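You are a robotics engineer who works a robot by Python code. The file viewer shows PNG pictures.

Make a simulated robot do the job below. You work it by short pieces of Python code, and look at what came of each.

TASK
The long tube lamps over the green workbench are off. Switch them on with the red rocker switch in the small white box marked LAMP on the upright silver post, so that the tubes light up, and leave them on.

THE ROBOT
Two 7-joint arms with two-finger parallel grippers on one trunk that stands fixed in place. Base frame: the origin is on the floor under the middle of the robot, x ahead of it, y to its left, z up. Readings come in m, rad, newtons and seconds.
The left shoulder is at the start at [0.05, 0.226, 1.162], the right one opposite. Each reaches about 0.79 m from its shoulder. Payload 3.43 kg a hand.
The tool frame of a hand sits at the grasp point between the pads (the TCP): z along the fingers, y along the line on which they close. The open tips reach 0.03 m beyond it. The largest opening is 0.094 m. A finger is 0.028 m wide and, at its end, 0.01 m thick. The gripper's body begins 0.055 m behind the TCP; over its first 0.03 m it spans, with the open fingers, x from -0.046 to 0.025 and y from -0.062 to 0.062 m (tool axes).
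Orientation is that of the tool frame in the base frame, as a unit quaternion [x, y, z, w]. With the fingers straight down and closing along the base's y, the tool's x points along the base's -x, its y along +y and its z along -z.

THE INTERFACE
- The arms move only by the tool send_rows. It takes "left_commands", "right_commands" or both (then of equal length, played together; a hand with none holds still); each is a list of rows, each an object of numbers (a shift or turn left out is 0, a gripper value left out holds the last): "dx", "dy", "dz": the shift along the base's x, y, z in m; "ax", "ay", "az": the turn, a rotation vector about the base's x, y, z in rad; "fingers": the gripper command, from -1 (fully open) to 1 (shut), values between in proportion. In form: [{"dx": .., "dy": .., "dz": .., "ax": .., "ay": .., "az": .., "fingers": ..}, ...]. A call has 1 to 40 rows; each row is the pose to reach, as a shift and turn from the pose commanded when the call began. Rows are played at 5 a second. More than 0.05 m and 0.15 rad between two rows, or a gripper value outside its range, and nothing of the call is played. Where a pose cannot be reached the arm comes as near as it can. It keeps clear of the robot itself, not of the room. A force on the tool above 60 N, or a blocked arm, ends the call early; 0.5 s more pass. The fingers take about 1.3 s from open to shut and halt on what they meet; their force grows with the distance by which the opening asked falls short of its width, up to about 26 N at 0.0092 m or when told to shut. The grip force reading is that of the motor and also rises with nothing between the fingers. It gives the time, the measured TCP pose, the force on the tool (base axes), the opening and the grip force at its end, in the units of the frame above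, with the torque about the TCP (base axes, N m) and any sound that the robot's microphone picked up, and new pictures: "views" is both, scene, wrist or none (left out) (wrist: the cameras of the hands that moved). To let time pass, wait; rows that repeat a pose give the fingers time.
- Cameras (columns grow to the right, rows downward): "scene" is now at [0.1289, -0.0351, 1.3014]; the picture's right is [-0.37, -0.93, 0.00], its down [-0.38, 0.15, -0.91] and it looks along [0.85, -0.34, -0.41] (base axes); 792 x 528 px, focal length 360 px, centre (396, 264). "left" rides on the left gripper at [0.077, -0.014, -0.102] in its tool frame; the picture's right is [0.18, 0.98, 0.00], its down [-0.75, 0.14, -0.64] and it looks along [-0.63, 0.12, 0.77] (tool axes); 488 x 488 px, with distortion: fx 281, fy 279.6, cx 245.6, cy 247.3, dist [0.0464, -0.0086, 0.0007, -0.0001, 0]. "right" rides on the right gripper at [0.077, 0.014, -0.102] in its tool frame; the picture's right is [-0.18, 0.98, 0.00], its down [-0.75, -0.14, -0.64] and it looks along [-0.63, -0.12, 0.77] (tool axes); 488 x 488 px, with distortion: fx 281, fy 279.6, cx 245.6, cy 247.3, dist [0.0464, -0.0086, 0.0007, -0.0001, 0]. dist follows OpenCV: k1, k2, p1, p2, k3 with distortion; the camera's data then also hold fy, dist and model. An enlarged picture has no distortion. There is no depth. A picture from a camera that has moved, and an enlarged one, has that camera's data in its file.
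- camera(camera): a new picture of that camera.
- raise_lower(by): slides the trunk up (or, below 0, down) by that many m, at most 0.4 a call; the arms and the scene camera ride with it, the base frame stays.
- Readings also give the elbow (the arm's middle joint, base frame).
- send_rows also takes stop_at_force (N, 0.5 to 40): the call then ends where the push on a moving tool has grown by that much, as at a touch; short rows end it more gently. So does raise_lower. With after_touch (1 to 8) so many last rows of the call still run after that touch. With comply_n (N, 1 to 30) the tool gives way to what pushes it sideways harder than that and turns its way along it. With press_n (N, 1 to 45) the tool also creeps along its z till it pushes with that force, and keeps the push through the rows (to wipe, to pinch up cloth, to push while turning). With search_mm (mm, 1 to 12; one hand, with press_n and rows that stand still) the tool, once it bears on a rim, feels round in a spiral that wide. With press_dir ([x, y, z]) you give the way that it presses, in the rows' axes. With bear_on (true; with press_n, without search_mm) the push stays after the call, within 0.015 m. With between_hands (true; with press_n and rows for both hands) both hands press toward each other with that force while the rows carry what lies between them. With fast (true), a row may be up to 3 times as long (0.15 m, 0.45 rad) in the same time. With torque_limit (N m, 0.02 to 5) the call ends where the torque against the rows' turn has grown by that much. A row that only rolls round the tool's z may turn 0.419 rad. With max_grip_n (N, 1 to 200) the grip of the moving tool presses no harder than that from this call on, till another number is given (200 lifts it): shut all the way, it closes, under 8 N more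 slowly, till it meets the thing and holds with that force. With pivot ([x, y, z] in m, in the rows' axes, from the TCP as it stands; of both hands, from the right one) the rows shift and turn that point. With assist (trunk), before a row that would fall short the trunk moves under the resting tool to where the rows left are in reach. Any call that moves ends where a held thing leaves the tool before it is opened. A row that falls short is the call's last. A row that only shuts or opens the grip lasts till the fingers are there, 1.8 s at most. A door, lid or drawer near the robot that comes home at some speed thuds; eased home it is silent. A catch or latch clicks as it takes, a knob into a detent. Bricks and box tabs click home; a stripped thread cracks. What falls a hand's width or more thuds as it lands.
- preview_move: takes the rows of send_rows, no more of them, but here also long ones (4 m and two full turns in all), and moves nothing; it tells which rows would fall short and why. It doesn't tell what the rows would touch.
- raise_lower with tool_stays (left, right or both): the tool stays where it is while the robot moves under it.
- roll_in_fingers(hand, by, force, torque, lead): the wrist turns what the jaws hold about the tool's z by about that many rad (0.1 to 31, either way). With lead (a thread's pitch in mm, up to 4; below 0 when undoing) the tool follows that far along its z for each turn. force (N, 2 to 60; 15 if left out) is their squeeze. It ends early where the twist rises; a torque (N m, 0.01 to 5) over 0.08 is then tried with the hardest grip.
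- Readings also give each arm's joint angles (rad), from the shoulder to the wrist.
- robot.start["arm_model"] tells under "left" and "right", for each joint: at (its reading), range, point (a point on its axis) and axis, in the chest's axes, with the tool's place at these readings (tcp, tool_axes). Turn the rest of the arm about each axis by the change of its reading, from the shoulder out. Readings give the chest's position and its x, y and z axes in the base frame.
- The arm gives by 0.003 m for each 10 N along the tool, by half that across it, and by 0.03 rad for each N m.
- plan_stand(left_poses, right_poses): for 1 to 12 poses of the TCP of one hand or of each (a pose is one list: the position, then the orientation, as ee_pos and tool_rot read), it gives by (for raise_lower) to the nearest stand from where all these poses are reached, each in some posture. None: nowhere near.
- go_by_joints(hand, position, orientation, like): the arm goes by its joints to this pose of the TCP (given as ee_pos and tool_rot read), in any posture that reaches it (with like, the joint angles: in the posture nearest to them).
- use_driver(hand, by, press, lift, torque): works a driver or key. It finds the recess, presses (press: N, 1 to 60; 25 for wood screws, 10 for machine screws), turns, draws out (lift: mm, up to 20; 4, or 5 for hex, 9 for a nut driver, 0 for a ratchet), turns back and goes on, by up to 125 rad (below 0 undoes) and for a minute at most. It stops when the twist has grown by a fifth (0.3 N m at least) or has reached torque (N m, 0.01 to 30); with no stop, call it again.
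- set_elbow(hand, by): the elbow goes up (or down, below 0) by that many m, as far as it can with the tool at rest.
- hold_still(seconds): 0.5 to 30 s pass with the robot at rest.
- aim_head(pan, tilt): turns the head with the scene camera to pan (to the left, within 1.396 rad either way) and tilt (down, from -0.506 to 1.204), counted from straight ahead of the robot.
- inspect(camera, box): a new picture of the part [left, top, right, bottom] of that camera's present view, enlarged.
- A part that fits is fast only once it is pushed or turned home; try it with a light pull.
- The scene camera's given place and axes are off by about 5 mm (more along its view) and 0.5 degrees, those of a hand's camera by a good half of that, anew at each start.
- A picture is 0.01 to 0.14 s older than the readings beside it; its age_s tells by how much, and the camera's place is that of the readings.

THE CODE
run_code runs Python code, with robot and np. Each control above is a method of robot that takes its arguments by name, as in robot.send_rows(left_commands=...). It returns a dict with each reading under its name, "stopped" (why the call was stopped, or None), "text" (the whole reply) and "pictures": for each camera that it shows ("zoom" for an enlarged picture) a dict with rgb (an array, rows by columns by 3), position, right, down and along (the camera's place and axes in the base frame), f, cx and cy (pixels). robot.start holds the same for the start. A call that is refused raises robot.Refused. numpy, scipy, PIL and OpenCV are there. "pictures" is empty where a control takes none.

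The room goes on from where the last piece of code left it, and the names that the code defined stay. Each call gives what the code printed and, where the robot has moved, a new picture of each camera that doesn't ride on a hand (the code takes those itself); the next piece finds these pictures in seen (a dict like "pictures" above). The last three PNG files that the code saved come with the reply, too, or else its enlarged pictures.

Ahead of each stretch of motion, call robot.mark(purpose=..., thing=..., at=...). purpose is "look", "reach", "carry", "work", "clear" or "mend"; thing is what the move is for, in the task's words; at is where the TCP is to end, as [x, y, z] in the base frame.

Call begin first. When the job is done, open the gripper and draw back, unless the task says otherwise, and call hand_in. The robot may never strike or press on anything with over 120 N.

Request:
begin()

```text
The code runs in /workdir/runs/start0.
t: 0.0
left_ee_pos: [0.3418, -0.0607, 1.2172]
left_tool_rot: [0.0, 1.0, 0.001, 0.001]
left_wrist_force: [-0.5, -0.1, 0.4]
left_wrist_torque: [0.02, 0.04, -0.03]
left_width: 0.0941
left_gripper_force: 0.0
left_joint angles: [2.262, 0.059, -1.557, 1.433, -0.89, 1.707, -1.714]
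left_elbow: [0.2853, 0.2273, 1.3559]
right_ee_pos: [0.2265, -0.3417, 1.293]
right_tool_rot: [0.0, 1.0, 0.001, 0.0]
right_wrist_force: [0.6, 0.6, 0.4]
right_wrist_torque: [0.02, -0.01, 0.01]
right_width: 0.0943
right_gripper_force: 0.0
right_joint angles: [0.393, 2.232, 0.367, 1.883, -0.639, 1.997, -2.621]
right_elbow: [-0.0062, -0.4603, 1.347]
trunk travel left (down, up): [-0.189, 0.078]
chest position: [-0.0004, -0.0003, 1.1626]
chest axes: [[1.0, 0.0, 0.0], [0.0, 1.0, 0.0], [0.0, 0.0, 1.0]]
head pan, tilt: [-0.375, 0.421]
at 0 s; pictures: scene
```

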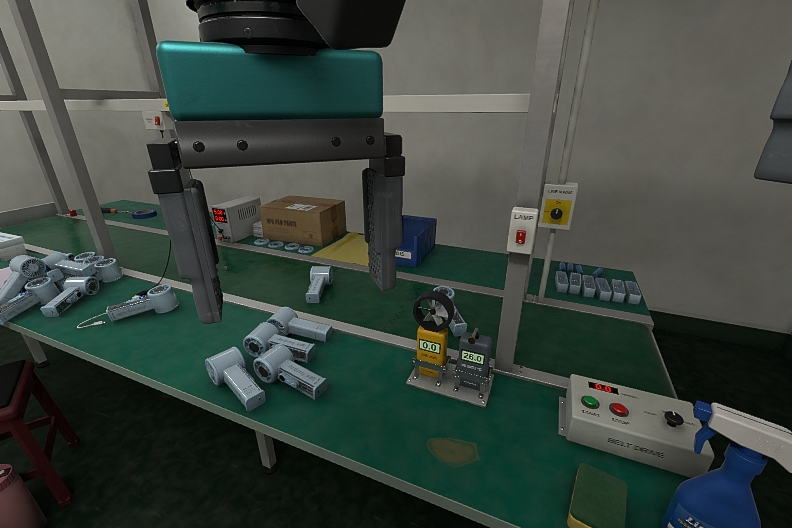

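```python
from PIL import Image
def save(p,name):
    Image.fromarray(np.asarray(p['rgb']).astype('uint8')).save(name)
def info(p):
    return {k:(np.round(v,4).tolist() if k not in('model',) else v) for k,v in p.items() if k!='rgb'}
s0=robot.start['pictures']['scene']; print(info(s0))
z=robot.inspect(camera='scene',box=[480,170,600,270]); z0=z['pictures']['zoom']; print(info(z0)); save(z0,'z.png')
r=robot.camera(camera='right'); pr=r['pictures']['right']; print(info(pr)); save(pr,'r.png')
r=robot.camera(camera='left'); pl=r['pictures']['left']; print(info(pl)); save(pl,'l.png')
print(robot.start['arm_model'])
```

```text
{'position': [0.1289, -0.0351, 1.3014], 'right': [-0.3671, -0.9302, 0.0], 'down': [-0.3796, 0.1498, -0.913], 'along': [0.8492, -0.3352, -0.408], 'f': 360.5, 'cx': 396.0, 'cy': 264.0, 'age_s': 0.037}
{'position': [0.1289, -0.0351, 1.3014], 'right': [-0.3671, -0.9302, 0.0], 'down': [-0.3796, 0.1498, -0.913], 'along': [0.8492, -0.3352, -0.408], 'f': 1903.6, 'cx': -364.3, 'cy': 496.3, 'age_s': 0.037}
{'position': [0.1493, -0.328, 1.3941], 'right': [0.1839, 0.983, 0.0009], 'down': [0.753, -0.1414, 0.6427], 'along': [0.6319, -0.1175, -0.7661], 'f': 281.0, 'cx': 245.6, 'cy': 247.3, 'fy': 279.6, 'dist': [0.0464, -0.0086, 0.0007, -0.0001, 0.0], 'model': 'radial', 'age_s': 0.041}
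{'position': [0.2647, -0.0751, 1.3192], 'right': [-0.1856, 0.9826, -0.0017], 'down': [0.7542, 0.1435, 0.6407], 'along': [0.6298, 0.1176, -0.7678], 'f': 281.0, 'cx': 245.6, 'cy': 247.3, 'fy': 279.6, 'dist': [0.0464, -0.0086, 0.0007, -0.0001, 0.0], 'model': 'radial', 'age_s': 0.027}
{'left': {'at': [2.26107, 0.05899, -1.55666, 1.43326, -0.89082, 1.70623, -1.71391], 'range': [[-1.15192, 2.96706], [-0.40143, 2.56563], [-2.56563, 2.56563], [0.03491, 2.51327], [-2.86234, 2.86234], [-2.00713, 2.00713], [-3.00197, 3.00197]], 'point': [[0.05, 0.1612, 0.0], [0.05, 0.2256, 0.0], [0.1201, 0.231, 0.0579], [0.2846, 0.2236, 0.1941], [0.313, 0.1352, 0.2193], [0.3414, -0.0608, 0.2463], [0.3414, -0.0608, 0.1913]], 'axis': [[0.0, -1.0, 0.0], [-0.6368, 0.0, 0.771], [-0.7697, -0.059, -0.6357], [0.6374, -0.0141, -0.7704], [-0.1417, 0.9806, -0.1353], [0.9897, 0.1431, 0.0], [0.0, 0.0002, 1.0]], 'slides': [False, False, False, False, False, False, False], 'tcp': [0.3414, -0.0608, 0.0563], 'tool_axes': [[-1.0, -0.0003, 0.0], [-0.0003, 1.0, -0.0002], [0.0, -0.0002, -1.0]]}, 'right': {'at': [0.39218, 2.23263, 0.36704, 1.88356, -0.63966, 1.99683, -2.62166], 'range': [[-1.15192, 2.96706], [-0.40143, 2.56563], [-2.56563, 2.56563], [0.03491, 2.51327], [-2.86234, 2.86234], [-2.00713, 2.00713], [-3.00197, 3.00197]], 'point': [[0.05, -0.1612, 0.0], [0.05, -0.2256, 0.0], [0.0286, -0.2975, 0.0518], [-0.0063, -0.4609, 0.1849], [0.0682, -0.4319, 0.2384], [0.2262, -0.3415, 0.3211], [0.2262, -0.3415, 0.2661]], 'axis': [[0.0, -1.0, 0.0], [-0.9241, 0.0, -0.3822], [-0.2349, -0.7889, 0.5679], [-0.613, 0.5737, 0.5433], [0.79, 0.4525, 0.4136], [-0.497, 0.8678, -0.0002], [0.0004, -0.0001, -1.0]], 'slides': [False, False, False, False, False, False, False], 'tcp': [0.2262, -0.3415, 0.1311], 'tool_axes': [[-1.0, -0.0002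, -0.0004], [-0.0002, 1.0, -0.0001], [0.0004, -0.0001, -1.0]]}}
at 0 s; pictures: z.png, r.png, l.png
```

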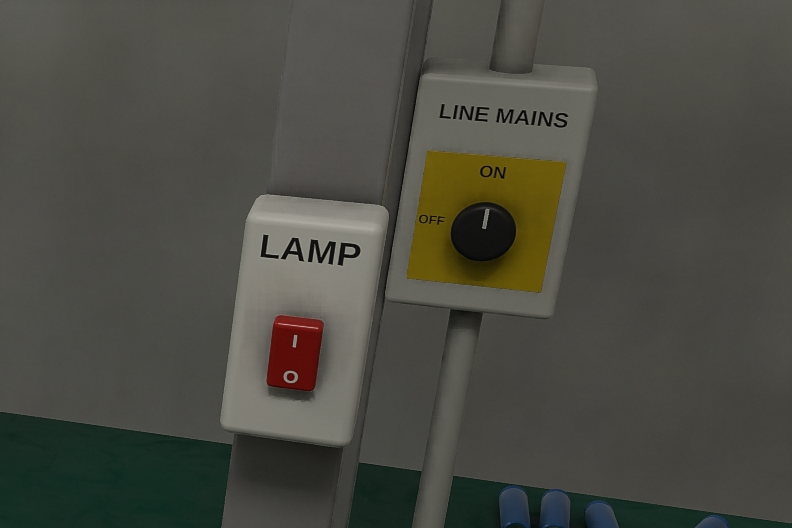

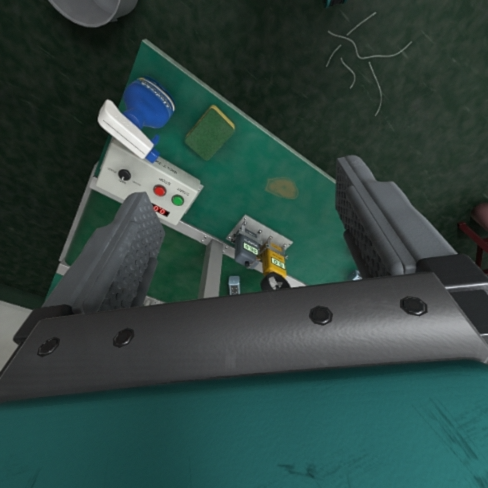

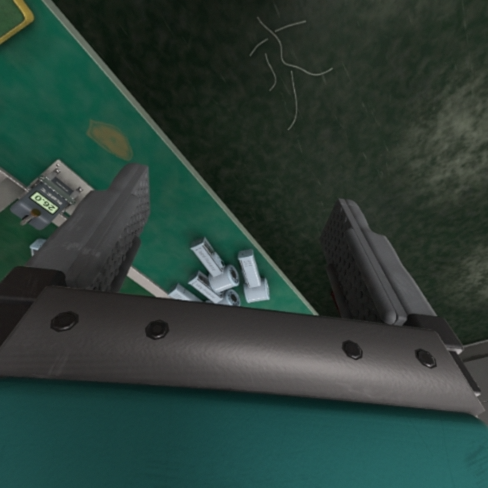

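```python
import cv2
def ray(p,u,v):
    if 'dist' in p:
        K=np.array([[p['f'],0,p['cx']],[0,p['fy'],p['cy']],[0,0,1.]])
        x,y=cv2.undistortPoints(np.array([[[u,v]]],float),K,np.array(p['dist'],float))[0,0]
    else:
        x,y=(u-p['cx'])/p['f'],(v-p['cy'])/p['f']
    d=np.array(p['along'])+x*np.array(p['right'])+y*np.array(p['down'])
    return np.array(p['position'],float),d/np.linalg.norm(d)
def tri(*rs):
    A=np.zeros((3,3));b=np.zeros(3)
    for o,d in rs:
        M=np.eye(3)-np.outer(d,d);A+=M;b+=M@o
    X=np.linalg.solve(A,b)
    return X,[float(np.linalg.norm(np.cross(X-o,d))) for o,d in rs]
def proj(p,X):
    d=np.array(X)-np.array(p['position'])
    x,y=d@np.array(p['right'])/(d@np.array(p['along'])),d@np.array(p['down'])/(d@np.array(p['along']))
    if 'dist' in p:
        k=p['dist'];r2=x*x+y*y;s=1+k[0]*r2+k[1]*r2*r2
        return np.array([p['cx']+p['f']*x*s,p['cy']+p['fy']*y*s])
    return np.array([p['cx']+p['f']*x,p['cy']+p['f']*y])
def zoom(cam,box,name):
    p=robot.inspect(camera=cam,box=box)['pictures']['zoom'];save(p,name);return p
za=zoom('scene',[400,290,640,450],'a.png')
zb=zoom('right',[150,170,300,320],'b.png')
zc=zoom('left',[0,120,140,260],'c.png')
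```

```text
at 0 s; pictures: a.png, b.png, c.png
```

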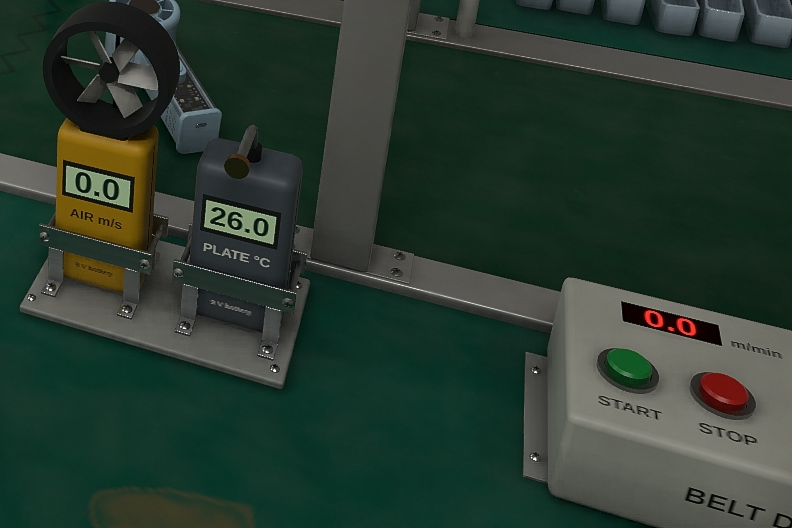

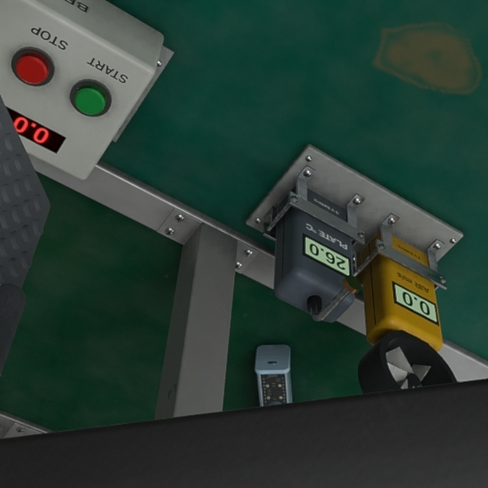

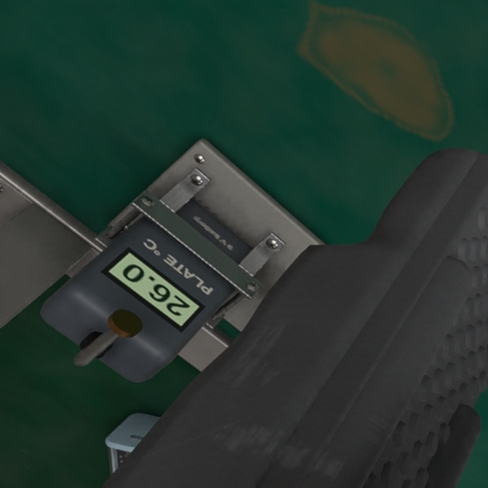

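```python
pts={'postR':((369,271),(202,223)),'postL':((311,259),(238,239)),'scr1':((396,273),(180,217)),'scr2':((399,256),(169,232)),
'green':((629,364),(90,100)),'red':((724,391),(32,68)),'plate_scr':((275,369),(309,158)),'plate_scrL':((31,298),(453,240)),'bscr':((535,457),(160,64))}
P={}
for k,(a,b) in pts.items():
    X,e=tri(ray(za,*a),ray(zb,*b));P[k]=X;print(k,X.round(4),np.round(e,4))
print(tri(ray(za,275,369),ray(zb,309,158),ray(zc,200,158)))
print(tri(ray(zb,309,158),ray(zc,200,158)))
for a,b in [('postR','postL'),('plate_scr','plate_scrL'),('red','green')]:
    d=P[b]-P[a];print(d,np.degrees(np.arctan2(d[1],d[0])))
# bench edge direction
def onz(p,u,v,z):
    o,d=ray(p,u,v);return o+d*(z-o[2])/d[2]
for p,a,b in [(s0,(0,323),(490,527)),(pr,(144,39),(335,180)),(pl,(48,0),(318,314))]:
    A=onz(p,*a,.76);B=onz(p,*b,.76);d=B-A;print(A,B,np.degrees(np.arctan2(d[1],d[0])))
zs=zoom('scene',[490,200,556,260],'z.png');print(info(zs))
```

```text
postR [ 0.6356 -0.5184  0.7421] [0.0001 0.0001]
postL [ 0.6635 -0.4916  0.7382] [0.0004 0.0004]
scr1 [ 0.6288 -0.5372  0.7387] [0.0008 0.0008]
scr2 [ 0.6447 -0.5526  0.7368] [0.0004 0.0004]
green [ 0.4642 -0.5526  0.8019] [0.001 0.001]
red [ 0.4313 -0.5852  0.8013] [0.0009 0.0009]
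plate_scr [ 0.5875 -0.4104  0.7369] [0.0001 0.0001]
plate_scrL [ 0.7062 -0.2954  0.7324] [0.0002 0.0002]
bscr [ 0.4759 -0.511   0.7373] [0.0002 0.0002]
(array([ 0.58326231, -0.41032541,  0.74514687]), [0.0045265197640055824, 0.001441923786139058, 0.005751699168955078])
(array([ 0.57682839, -0.40849522,  0.75706975]), [0.0024503943051637765, 0.002450394305163804])
[ 0.02795841  0.02683668 -0.00384768] 43.82724263016476
[ 0.1186941   0.11495648 -0.00448014] 44.083539472716936
[0.03291285 0.03266475 0.00068001] 44.783225839923006
[1.28500835 0.6555764  0.76      ] [ 0.36910859 -0.27123498  0.76      ] -134.66072661257812
[ 0.15948159 -0.51367304  0.76      ] [ 0.50090848 -0.17146344  0.76      ] 45.06559877335047
[ 0.31335619 -0.35981257  0.76      ] [0.95522302 0.29085416 0.76      ] 45.390078475349085
{'position': [0.1289, -0.0351, 1.3014], 'right': [-0.3671, -0.9302, 0.0], 'down': [-0.3796, 0.1498, -0.913], 'along': [0.8492, -0.3352, -0.408], 'f': 3172.7, 'cx': -721.6, 'cy': 563.2, 'age_s': 0.037}
at 0 s; pictures: z.png
```

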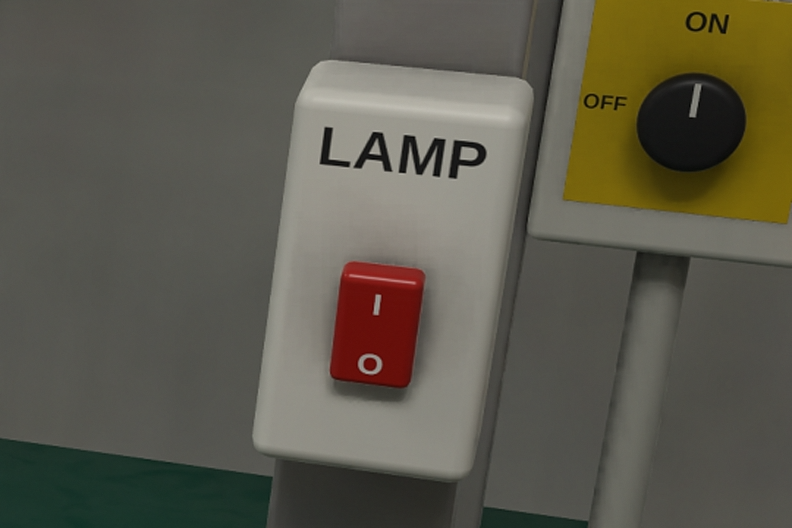

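```python
from scipy.spatial.transform import Rotation as R
n=np.array([1,-1,0])/2**.5; t=np.array([1,1,0])/2**.5; up=np.array([0,0,1.])
pc=(P['postR']+P['postL'])/2; print(pc@n,pc@t)
def onn(p,u,v,dd):
    o,d=ray(p,u,v);return o+d*(dd-o@n)/(d@n)
def ntz(X): return np.array([X@n,X@t,X[2]]).round(4)
for off in (0,.02,.03,.04,.05):
    print(off,[ntz(onn(zs,*q,pc@n-off)) for q in [(377,304),(370,364),(338,320),(420,326)]])
print('box back top',ntz(onn(zs,318,60,pc@n)),ntz(onn(zs,532,80,pc@n)))
print('post',ntz(onn(zs,337,20,pc@n)),ntz(onn(zs,531,20,pc@n)))
for off in (.02,.03,.04): print('box front',[ntz(onn(zs,*q,pc@n-off)) for q in [(297,103),(522,124),(252,450),(472,478)]])
st=robot.start; print(st.keys())
```

```text
0.8163619384932911 0.10222773442229487
0 [array([0.8164, 0.1075, 1.0693]), array([0.8164, 0.1071, 1.0553]), array([0.8164, 0.1151, 1.0645]), array([0.8164, 0.0979, 1.0655])]
0.02 [array([0.7964, 0.1063, 1.0759]), array([0.7964, 0.1059, 1.0623]), array([0.7964, 0.1137, 1.0712]), array([0.7964, 0.097 , 1.0722])]
0.03 [array([0.7864, 0.1057, 1.0792]), array([0.7864, 0.1053, 1.0658]), array([0.7864, 0.113 , 1.0746]), array([0.7864, 0.0966, 1.0756])]
0.04 [array([0.7764, 0.1051, 1.0825]), array([0.7764, 0.1047, 1.0693]), array([0.7764, 0.1123, 1.078 ]), array([0.7764, 0.0961, 1.079 ])]
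0.05 [array([0.7664, 0.1045, 1.0858]), array([0.7664, 0.1042, 1.0729]), array([0.7664, 0.1116, 1.0814]), array([0.7664, 0.0957, 1.0824])]
box back top [0.8164 0.1268 1.122 ] [0.8164 0.0835 1.1223]
post [0.8164 0.124  1.131 ] [0.8164 0.0856 1.1349]
box front [array([0.7964, 0.1281, 1.1175]), array([0.7964, 0.0835, 1.1181]), array([0.7964, 0.1277, 1.0389]), array([0.7964, 0.0818, 1.0398])]
box front [array([0.7864, 0.1272, 1.1202]), array([0.7864, 0.0832, 1.1208]), array([0.7864, 0.1268, 1.0427]), array([0.7864, 0.0816, 1.0436])]
box front [array([0.7764, 0.1262, 1.1229]), array([0.7764, 0.083 , 1.1235]), array([0.7764, 0.1259, 1.0466]), array([0.7764, 0.0814, 1.0475])]
dict_keys(['stopped', 'text', 't', 'left_ee_pos', 'left_tool_rot', 'left_wrist_force', 'left_wrist_torque', 'left_width', 'left_gripper_force', 'left_joint angles', 'left_elbow', 'right_ee_pos', 'right_tool_rot', 'right_wrist_force', 'right_wrist_torque', 'right_width', 'right_gripper_force', 'right_joint angles', 'right_elbow', 'trunk travel left (down, up)', 'chest position', 'chest axes', 'head pan, tilt', 'pictures', 'arm_model'])
at 0 s; pictures: none, as the robot has not moved
```

```python
zf=zoom('right',[290,130,450,290],'a.png')
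zg=zoom('right',[40,170,200,330],'b.png')
zh=zoom('scene',[150,150,450,350],'c.png')
p0=np.array(st['right_ee_pos']);R0=R.from_quat(st['right_tool_rot'])
def toolR(pitch,camup=False,yaw=0):
    a=np.radians(pitch);nn=R.from_euler('z',yaw,degrees=True).apply(n);z=nn*np.cos(a)-up*np.sin(a);x=-(up*np.cos(a)+nn*np.sin(a))
    if camup:x=-x
    return R.from_matrix(np.c_[x,np.cross(z,x),z])
def row(dp,rv,f=None):
    d=dict(dx=float(dp[0]),dy=float(dp[1]),dz=float(dp[2]),ax=float(rv[0]),ay=float(rv[1]),az=float(rv[2]))
    if f is not None:d['fingers']=float(f)
    return d
I=0.778*n+0.105*t+1.083*up
for pitch in (0,15,25,35):
    Rt=toolR(pitch);zt=Rt.as_matrix()[:,2]
    pre=I-0.03*zt-0.07*n
    rv=(Rt*R0.inv()).as_rotvec()
    rows=[row((pre-p0)*s,rv*s) for s in np.linspace(0,1,15)[1:]]+[row(pre+n*d-p0,rv) for d in (.04,.08)]
    print(pitch,np.linalg.norm(rv),robot.preview_move(right_commands=rows)['text'])
```

```text
0 1.7184870830075576 every row is in reach
15 1.4969439249385244 every row is in reach
25 1.3554982269142528 every row is in reach
35 1.2211654982166011 every row is in reach
at 0 s; pictures: scene, a.png, b.png, c.png
```

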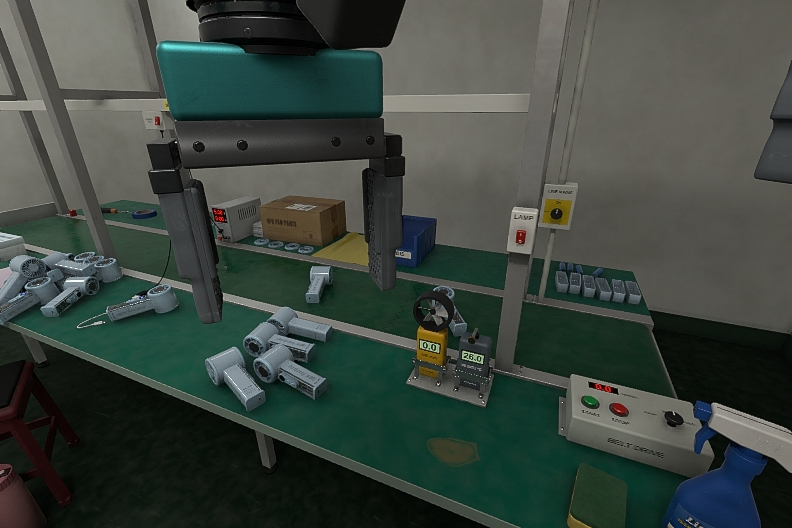

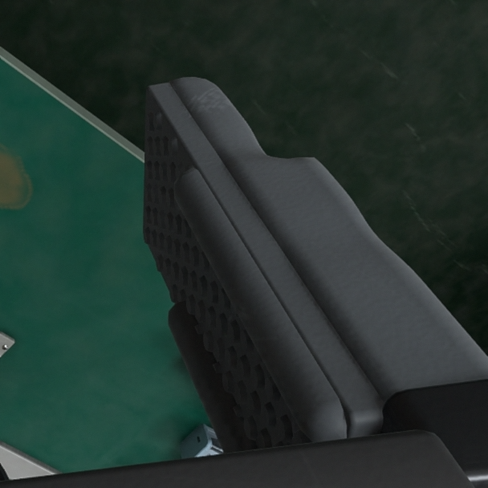

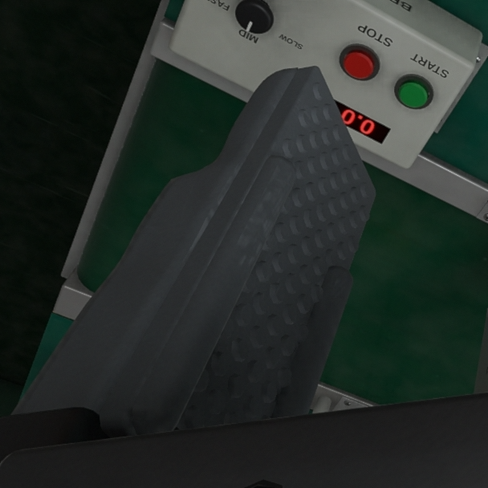

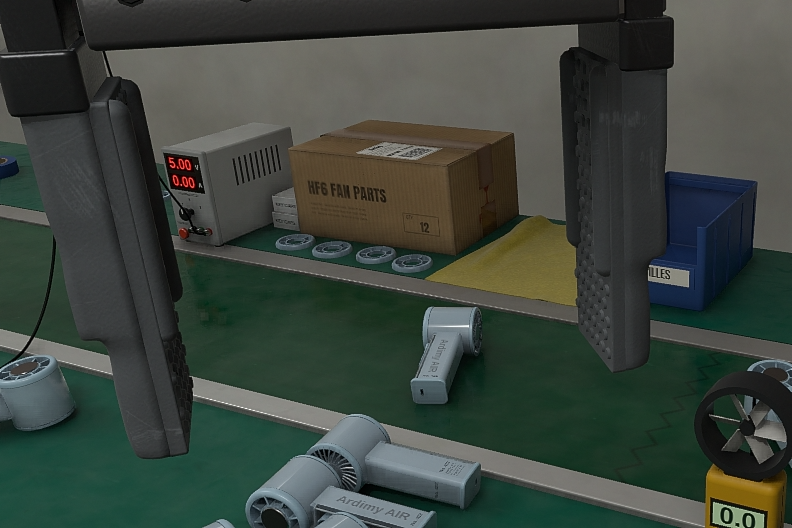

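```python
def intool(p,u,v,y,pp,RR):
    o,d=ray(p,u,v);o=RR.inv().apply(o-pp);d=RR.inv().apply(d);return (o+d*(y-o[1])/d[1]).round(4)
print(intool(zf,148,86,.047,p0,R0),intool(zf,144,240,.047,p0,R0))
print(intool(zg,318,66,-.047,p0,R0),intool(zg,375,195,-.047,p0,R0))
pL=np.array(st['left_ee_pos']);RL=R.from_quat(st['left_tool_rot'])
print(intool(zh,613,372,-.047,pL,RL),intool(zh,579,328,-.047,pL,RL))
print('nozzle',tri(ray(s0,702,410),ray(pr,152,157)))
print('fan top',tri(ray(za,108,72),ray(zb,411,378)))
```

```text
[0.0153 0.047  0.0313] [-0.0142  0.047   0.0318]
[ 0.0191 -0.047   0.0232] [-0.0069 -0.047   0.0222]
[ 0.003  -0.047   0.0354] [-0.0265 -0.047   0.0358]
nozzle (array([ 0.29834318, -0.50639259,  0.95684604]), [0.0005649288749026086, 0.0005649288749026863])
fan top (array([ 0.70843616, -0.34849075,  0.89637403]), [0.0020144132886423336, 0.0020144132886422642])
at 0 s; pictures: none, as the robot has not moved
```

```python
Rt=toolR(22);M=Rt.as_matrix();edge=np.array([-.014,0,.03])
pre=I-M@edge-0.10*M[:,2]
rv=(Rt*R0.inv()).as_rotvec()
N=16;u=np.linspace(0,1,N+1)[1:];ss=3*u**2-2*u**3
rows=[row((pre-p0)*s,rv*s,min(1,-1+2*uu/0.7)) for s,uu in zip(ss,u)]
pv=robot.preview_move(right_commands=rows)['text'];print(pre,pv)
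if 'every row' in pv:
    robot.mark(purpose='reach',thing='red rocker switch in the LAMP box',at=pre.tolist())
    r1=robot.send_rows(right_commands=rows,views='both');print(r1['text'])
    h1=r1['pictures']['right'];save(h1,'a.png');c=proj(h1,I);print(c)
    hz1=zoom('right',[int(c[0]-65),max(0,int(c[1]-65)),int(c[0]+65),max(0,int(c[1]-65))+130],'b.png')
```

```text
[ 0.53543653 -0.38694411  1.11871828] every row is in reach
t: 3.6
left_ee_pos: [0.3418, -0.0607, 1.2172]
left_tool_rot: [0.0, 1.0, 0.001, 0.001]
left_wrist_force: [-0.5, 0.7, -0.3]
left_wrist_torque: [-0.03, 0.01, -0.01]
left_width: 0.0941
left_gripper_force: 0.0
left_joint angles: [2.26, 0.059, -1.557, 1.433, -0.892, 1.705, -1.714]
left_elbow: [0.2853, 0.2273, 1.3559]
right_ee_pos: [0.5356, -0.3857, 1.1195]
right_tool_rot: [0.318, 0.767, -0.213, 0.515]
right_wrist_force: [-0.3, -0.1, 0.3]
right_wrist_torque: [-0.01, -0.01, 0.0]
right_width: 0.0
right_gripper_force: 20.5
right_joint angles: [-0.693, 2.381, 0.522, 1.969, -2.335, 1.361, -1.107]
right_elbow: [0.2058, -0.4288, 1.3245]
right joints allow a turn about the tool's z of: [4.363, -1.92]
trunk travel left (down, up): [-0.189, 0.078]
chest position: [-0.0004, -0.0002, 1.1628]
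chest axes: [[1.0, 0.0, 0.0], [0.0, 1.0, -0.0001], [0.0, 0.0001, 1.0]]
head pan, tilt: [-0.375, 0.421]
[247.3794904  154.18593853]
at 4 s; pictures: scene, a.png, b.png
```

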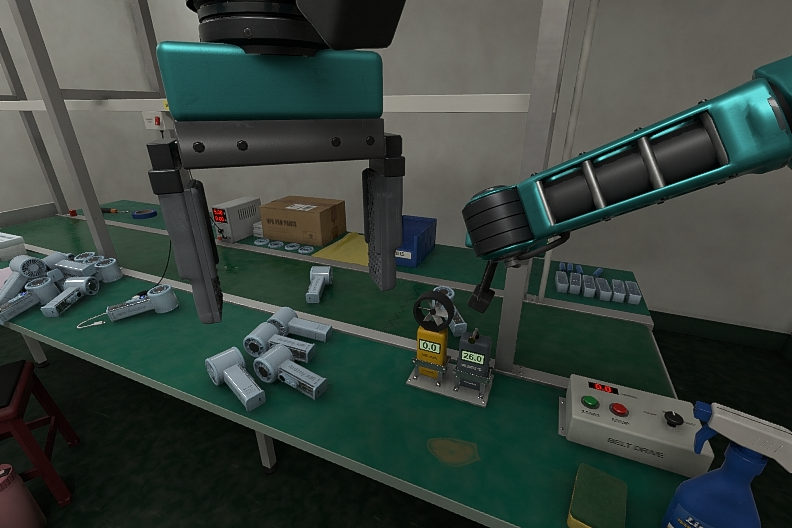

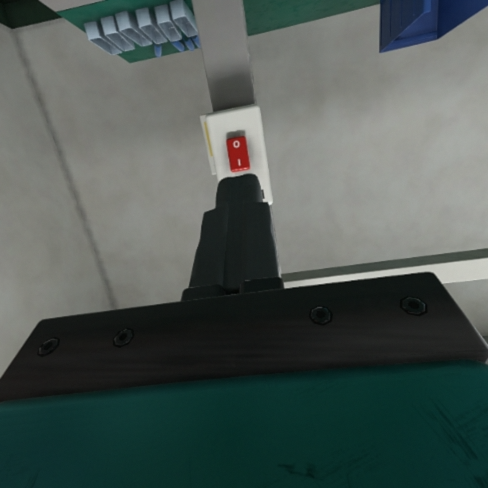

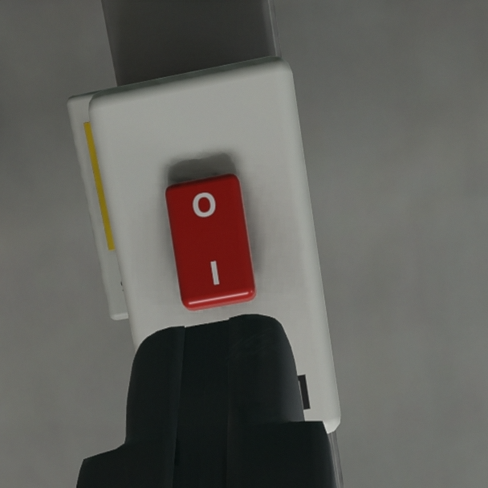

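```python
p1=np.array(r1['right_ee_pos']);R1=R.from_quat(r1['right_tool_rot'])
for k,a,b in [('I',(377,304),(214,273)),('O',(370,364),(204,205)),('boxBL',(252,452),(290,60)),('boxBR',(472,480),(90,97))]:
    X,e=tri(ray(zs,*a),ray(hz1,*b));print(k,ntz(X),e)
for dd in (.765,.772,.778,.785,.792):
    a=[onn(hz1,*q,dd) for q in [(214,273),(204,205),(174,252),(248,238),(218,303),(202,180)]]
    b=[onn(zs,*q,dd) for q in [(377,304),(370,364),(418,330),(335,322)]]
    bw=np.linalg.norm(onn(hz1,92,112,dd+.008)-onn(hz1,293,75,dd+.008));bs=np.linalg.norm(onn(zs,253,440,dd+.008)-onn(zs,475,465,dd+.008))
    print(dd,'I',ntz(a[0]),'O',ntz(a[1]),'top',ntz(a[4]),'bot',ntz(a[5]),'w',np.linalg.norm(a[2]-a[3]).round(4),np.linalg.norm(b[2]-b[3]).round(4),'box',bw.round(4),bs.round(4))
for q in [(.014,0,.03),(.014,.01,.03),(.014,-.01,.03),(-.014,0,.03)]:
    print(q,proj(hz1,p1+R1.apply(q)))
# camera offset from known fingertip corners
obs=[(zf,148,86,(.014,.047,.03),p0,R0),(zf,144,240,(-.014,.047,.03),p0,R0),(zg,318,66,(.014,-.047,.03),p0,R0),(zg,375,195,(-.014,-.047,.03),p0,R0),(hz1,207,323,(.014,0,.03),p1,R1)]
print(tri(*[(np.array(X),RR.inv().apply(ray(p,u_,v_)[1])) for p,u_,v_,X,pp,RR in obs]), R1.inv().apply(np.array(hz1['position'])-p1))
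```

```text
I [0.7531 0.1015 1.0891] [0.0024904138692731777, 0.002490413869273109]
O [0.7546 0.1015 1.0759] [0.002273057746138129, 0.002273057746138174]
boxBL [0.7596 0.1225 1.0519] [0.0020030183260759163, 0.002003018326075878]
boxBR [0.7646 0.0801 1.0506] [0.0013210568260060003, 0.001321056826005817]
0.765 I [0.765  0.0981 1.0882] O [0.765  0.0985 1.0743] top [0.765  0.0978 1.0945] bot [0.765  0.0989 1.0694] w 0.0161 0.0162 box 0.0434 0.0446
0.772 I [0.772  0.0974 1.0882] O [0.772  0.0978 1.0739] top [0.772  0.0972 1.0947] bot [0.772  0.0983 1.0689] w 0.0166 0.0163 box 0.0446 0.045
0.778 I [0.778  0.0969 1.0883] O [0.778  0.0972 1.0736] top [0.778  0.0966 1.0949] bot [0.778  0.0977 1.0684] w 0.017 0.0165 box 0.0457 0.0454
0.785 I [0.785  0.0962 1.0883] O [0.785  0.0966 1.0733] top [0.785  0.0959 1.0951] bot [0.785  0.0971 1.0679] w 0.0175 0.0167 box 0.047 0.0459
0.792 I [0.792  0.0955 1.0884] O [0.792  0.0959 1.0729] top [0.792  0.0953 1.0953] bot [0.792  0.0965 1.0674] w 0.018 0.0168 box 0.0482 0.0464
(0.014, 0, 0.03) [218.75286122 331.99665523]
(0.014, 0.01, 0.03) [292.43080108 319.26198936]
(0.014, -0.01, 0.03) [146.28902826 344.52147205]
(-0.014, 0, 0.03) [254.95707625 500.54057767]
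(array([ 0.07318582,  0.01536915, -0.09687077]), [0.00017090106841036786, 0.00011223546647375673, 0.0002636713790558401, 0.0006440094012376734, 0.00017978111956206362]) [ 0.07689479  0.01445379 -0.10124273]
at 4 s; pictures: none, as the robot has not moved
```

```python
I=0.772*n+0.099*t+1.0895*up
near=I-M@edge-0.022*n
u=np.linspace(0,1,8)[1:];ss=3*u**2-2*u**3
robot.mark(purpose='reach',thing='red rocker switch in the LAMP box',at=near.tolist())
r2=robot.send_rows(right_commands=[row((near-pre)*s,(0,0,0)) for s in ss],views='both');print(r2['text'])
p2=np.array(r2['right_ee_pos']);R2=R.from_quat(r2['right_tool_rot']);print(ntz(p2+R2.apply(edge)))
h2=r2['pictures']['right'];save(h2,'a.png');hz2=zoom('right',[160,120,330,290],'b.png')
```

```text
t: 5.4
left_ee_pos: [0.3419, -0.0607, 1.2172]
left_tool_rot: [0.0, 1.0, 0.001, 0.001]
left_wrist_force: [0.3, -0.2, -0.5]
left_wrist_torque: [-0.02, 0.02, 0.01]
left_width: 0.0941
left_gripper_force: 0.1
left_joint angles: [2.26, 0.059, -1.557, 1.433, -0.892, 1.705, -1.714]
left_elbow: [0.2853, 0.2273, 1.3559]
right_ee_pos: [0.5778, -0.4374, 1.0885]
right_tool_rot: [0.319, 0.767, -0.214, 0.515]
right_wrist_force: [-0.2, 0.1, -0.7]
right_wrist_torque: [-0.01, 0.02, 0.01]
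right_width: 0.0
right_gripper_force: 20.4
right_joint angles: [-0.815, 2.363, 0.471, 1.758, -2.424, 1.182, -1.124]
right_elbow: [0.2251, -0.4332, 1.3027]
right joints allow a turn about the tool's z of: [4.363, -1.92]
trunk travel left (down, up): [-0.189, 0.078]
chest position: [-0.0003, -0.0003, 1.1628]
chest axes: [[1.0, 0.0, -0.0001], [0.0, 1.0, 0.0], [0.0001, 0.0, 1.0]]
head pan, tilt: [-0.375, 0.421]
[0.7509 0.0992 1.0901]
at 5 s; pictures: scene, a.png, b.png
```

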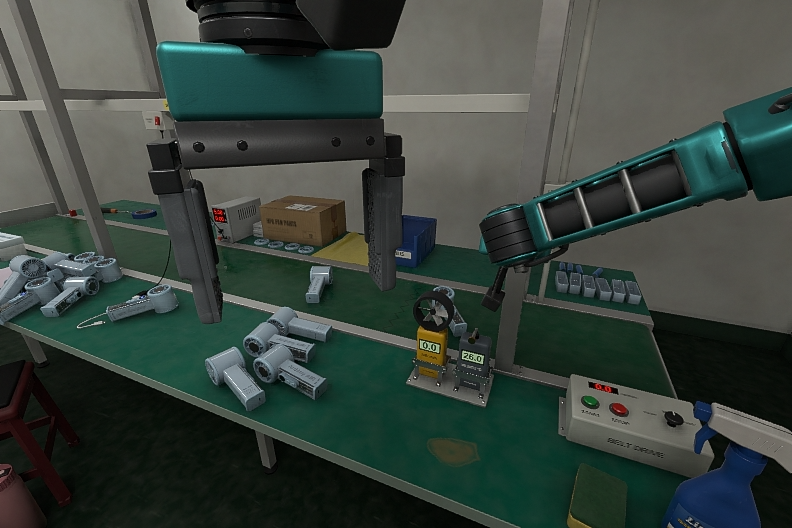

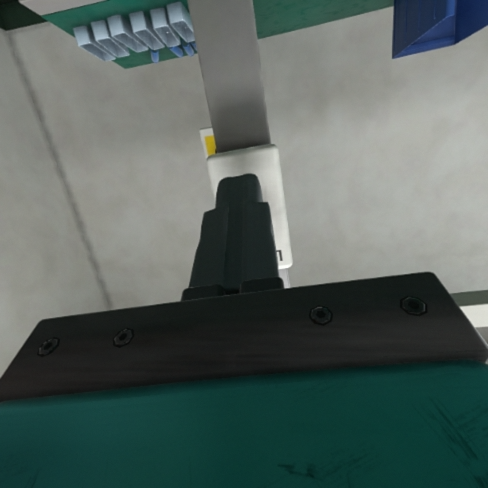

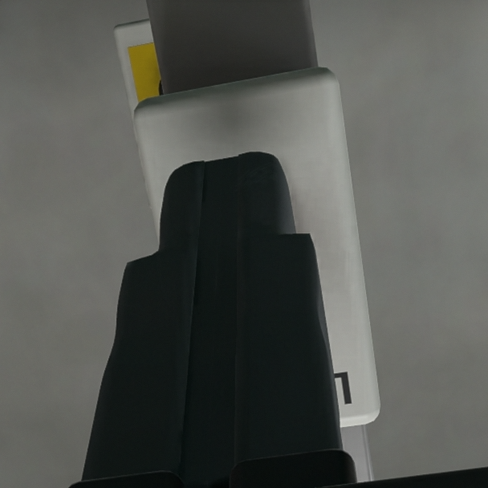

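```python
for k,a,b in [('L foot',(305,375),(346,372)),('L top',(310,408),(351,403)),('BL',(291,64),(335,73)),('BR',(90,100),(133,107)),('TL',(339,430),(378,420))]:
    X,e=tri(ray(hz1,*a),ray(hz2,*b));print(k,ntz(X),np.round(e,4))
print(np.asarray(seen['scene']['rgb']).mean(), np.asarray(s0['rgb'])[380:450,300:400].mean())
```

```text
L foot [0.7678 0.1133 1.1131] [0.0007 0.0007]
L top [0.7672 0.1134 1.1204] [0.0007 0.0007]
BL [0.7746 0.1199 1.0499] [0.0008 0.0008]
BR [0.7668 0.0779 1.0498] [0.0006 0.0006]
TL [0.7712 0.119  1.127 ] [0.0007 0.0007]
61.99173234873992 43.55561904761905
at 5 s; pictures: none, as the robot has not moved
```

```python
robot.mark(purpose='work',thing='red rocker switch in the LAMP box',at=(near+0.018*n).tolist())
rows=[row(n*d+t*min(d*0.15,0.001),(0,0,0)) for d in np.arange(0.002,0.0301,0.002)]
r3=robot.send_rows(right_commands=rows,stop_at_force=7,views='both');print(r3['text'])
p3=np.array(r3['right_ee_pos']);R3=R.from_quat(r3['right_tool_rot']);print(ntz(p3+R3.apply(edge)))
save(r3['pictures']['right'],'a.png');print(np.asarray(r3['pictures']['scene']['rgb'])[380:450,300:400].mean())
```

```text
t: 7.9
left_ee_pos: [0.3414, -0.0604, 1.2174]
left_tool_rot: [0.0, 1.0, 0.001, 0.001]
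left_wrist_force: [-0.4, -0.1, 0.6]
left_wrist_torque: [-0.02, 0.03, -0.01]
left_width: 0.0941
left_gripper_force: 0.1
left_joint angles: [2.26, 0.059, -1.557, 1.433, -0.892, 1.705, -1.714]
left_elbow: [0.2853, 0.2273, 1.3559]
right_ee_pos: [0.5885, -0.4471, 1.0898]
right_tool_rot: [0.317, 0.765, -0.214, 0.518]
right_wrist_force: [-4.0, 1.7, 2.5]
right_wrist_torque: [-0.04, -0.06, -0.04]
right_width: 0.0
right_gripper_force: 20.6
right_joint angles: [-0.833, 2.374, 0.469, 1.7, -2.423, 1.145, -1.138]
right_elbow: [0.2264, -0.428, 1.3031]
right joints allow a turn about the tool's z of: [4.363, -1.92]
trunk travel left (down, up): [-0.189, 0.077]
chest position: [-0.0008, 0.0, 1.1628]
chest axes: [[1.0, 0.0, 0.0005], [0.0, 1.0, -0.0004], [-0.0005, 0.0004, 1.0]]
head pan, tilt: [-0.375, 0.421]
heard: click
stopped in row 10 (right hand): the force on the tool changed by as much as was asked; the commanded pose now lies on the row's line, as far along as the tool got
[0.7653 0.1    1.0916]
91.30319047619048
at 8 s; pictures: scene, a.png
```

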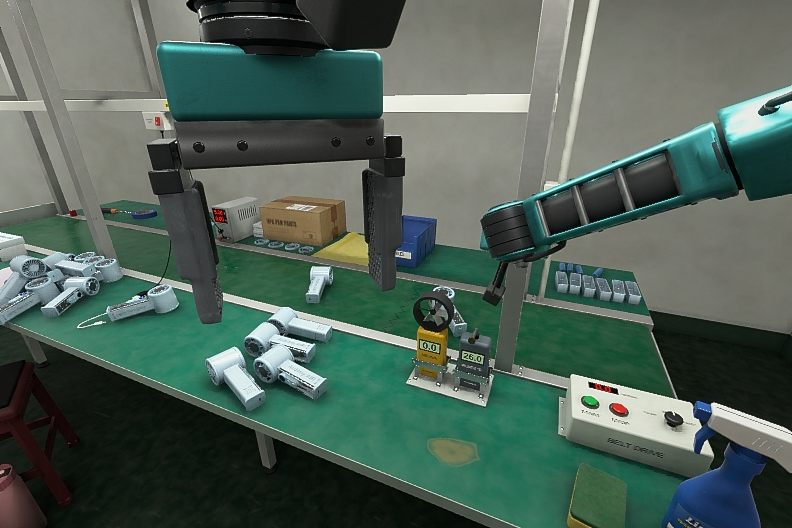

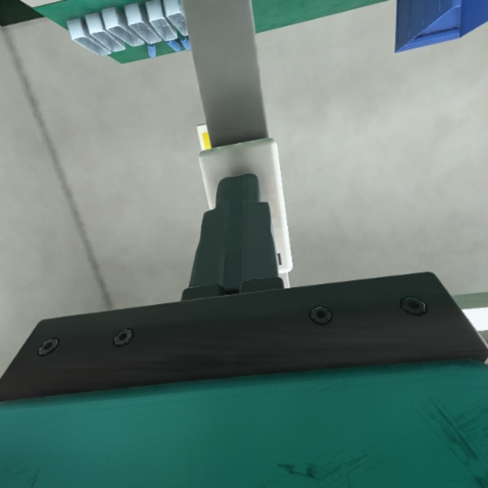

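```python
back=-0.14*M[:,2]
u=np.linspace(0,1,11)[1:];ss=3*u**2-2*u**3
rows=[row(back*s,(0,0,0),1 if i<2 else max(-1,1-2*(i-1)/7)) for i,s in enumerate(ss)]
pv=robot.preview_move(right_commands=rows)['text'];print(pv)
robot.mark(purpose='clear',thing='red rocker switch in the LAMP box',at=(p3+back).tolist())
r4=robot.send_rows(right_commands=rows,views='both');print(r4['text'])
h4=r4['pictures']['right'];save(h4,'a.png');c=proj(h4,I)
zoom('right',[int(c[0]-60),int(c[1]-60),int(c[0]+60),int(c[1]+60)],'b.png')
print(np.asarray(r4['pictures']['scene']['rgb'])[380:450,300:400].mean())
```

```text
every row is in reach
t: 10.3
left_ee_pos: [0.3418, -0.0608, 1.2171]
left_tool_rot: [0.0, 1.0, 0.001, 0.001]
left_wrist_force: [-0.3, -0.2, -0.1]
left_wrist_torque: [0.03, -0.02, 0.0]
left_width: 0.0941
left_gripper_force: 0.1
left_joint angles: [2.26, 0.059, -1.557, 1.435, -0.892, 1.705, -1.714]
left_elbow: [0.2853, 0.2273, 1.3559]
right_ee_pos: [0.4955, -0.3553, 1.1384]
right_tool_rot: [0.318, 0.765, -0.213, 0.518]
right_wrist_force: [-0.6, 0.2, 0.3]
right_wrist_torque: [0.04, 0.03, -0.01]
right_width: 0.094
right_gripper_force: 0.1
right_joint angles: [-0.632, 2.356, 0.595, 2.129, -2.285, 1.515, -1.089]
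right_elbow: [0.1959, -0.4317, 1.3312]
right joints allow a turn about the tool's z of: [4.363, -1.92]
trunk travel left (down, up): [-0.189, 0.077]
chest position: [-0.0004, -0.0003, 1.1631]
chest axes: [[1.0, 0.0, 0.0], [0.0, 1.0, 0.0001], [0.0, -0.0001, 1.0]]
head pan, tilt: [-0.375, 0.421]
94.08295238095238
at 10 s; pictures: scene, a.png, b.png
```

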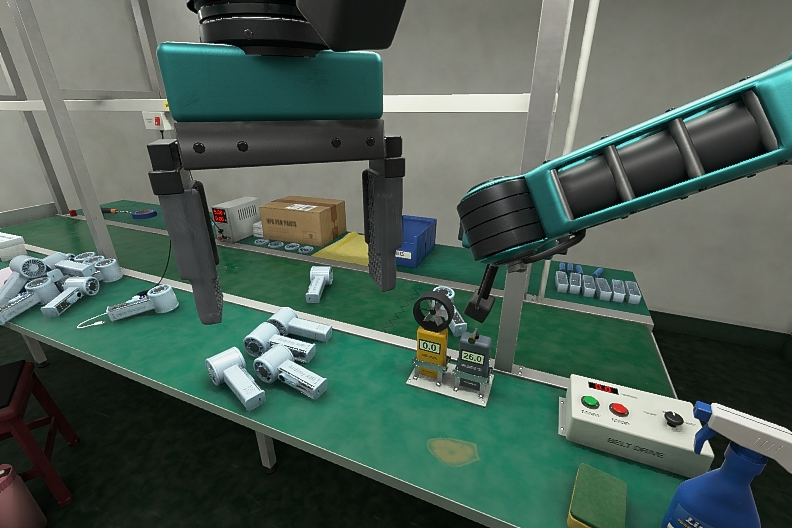

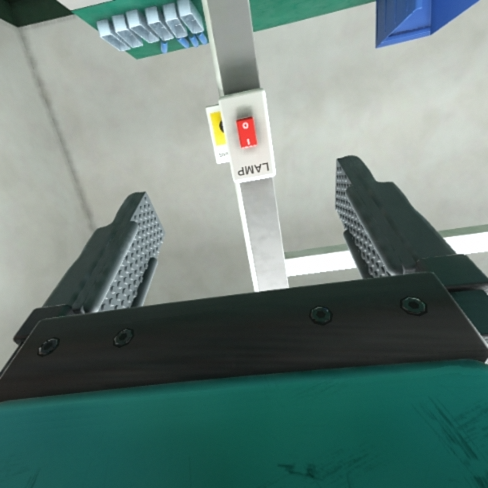

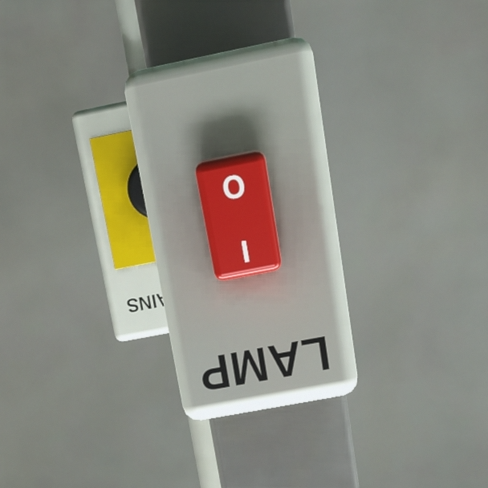

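Request:
hand_in()

```text
Handed in.
```

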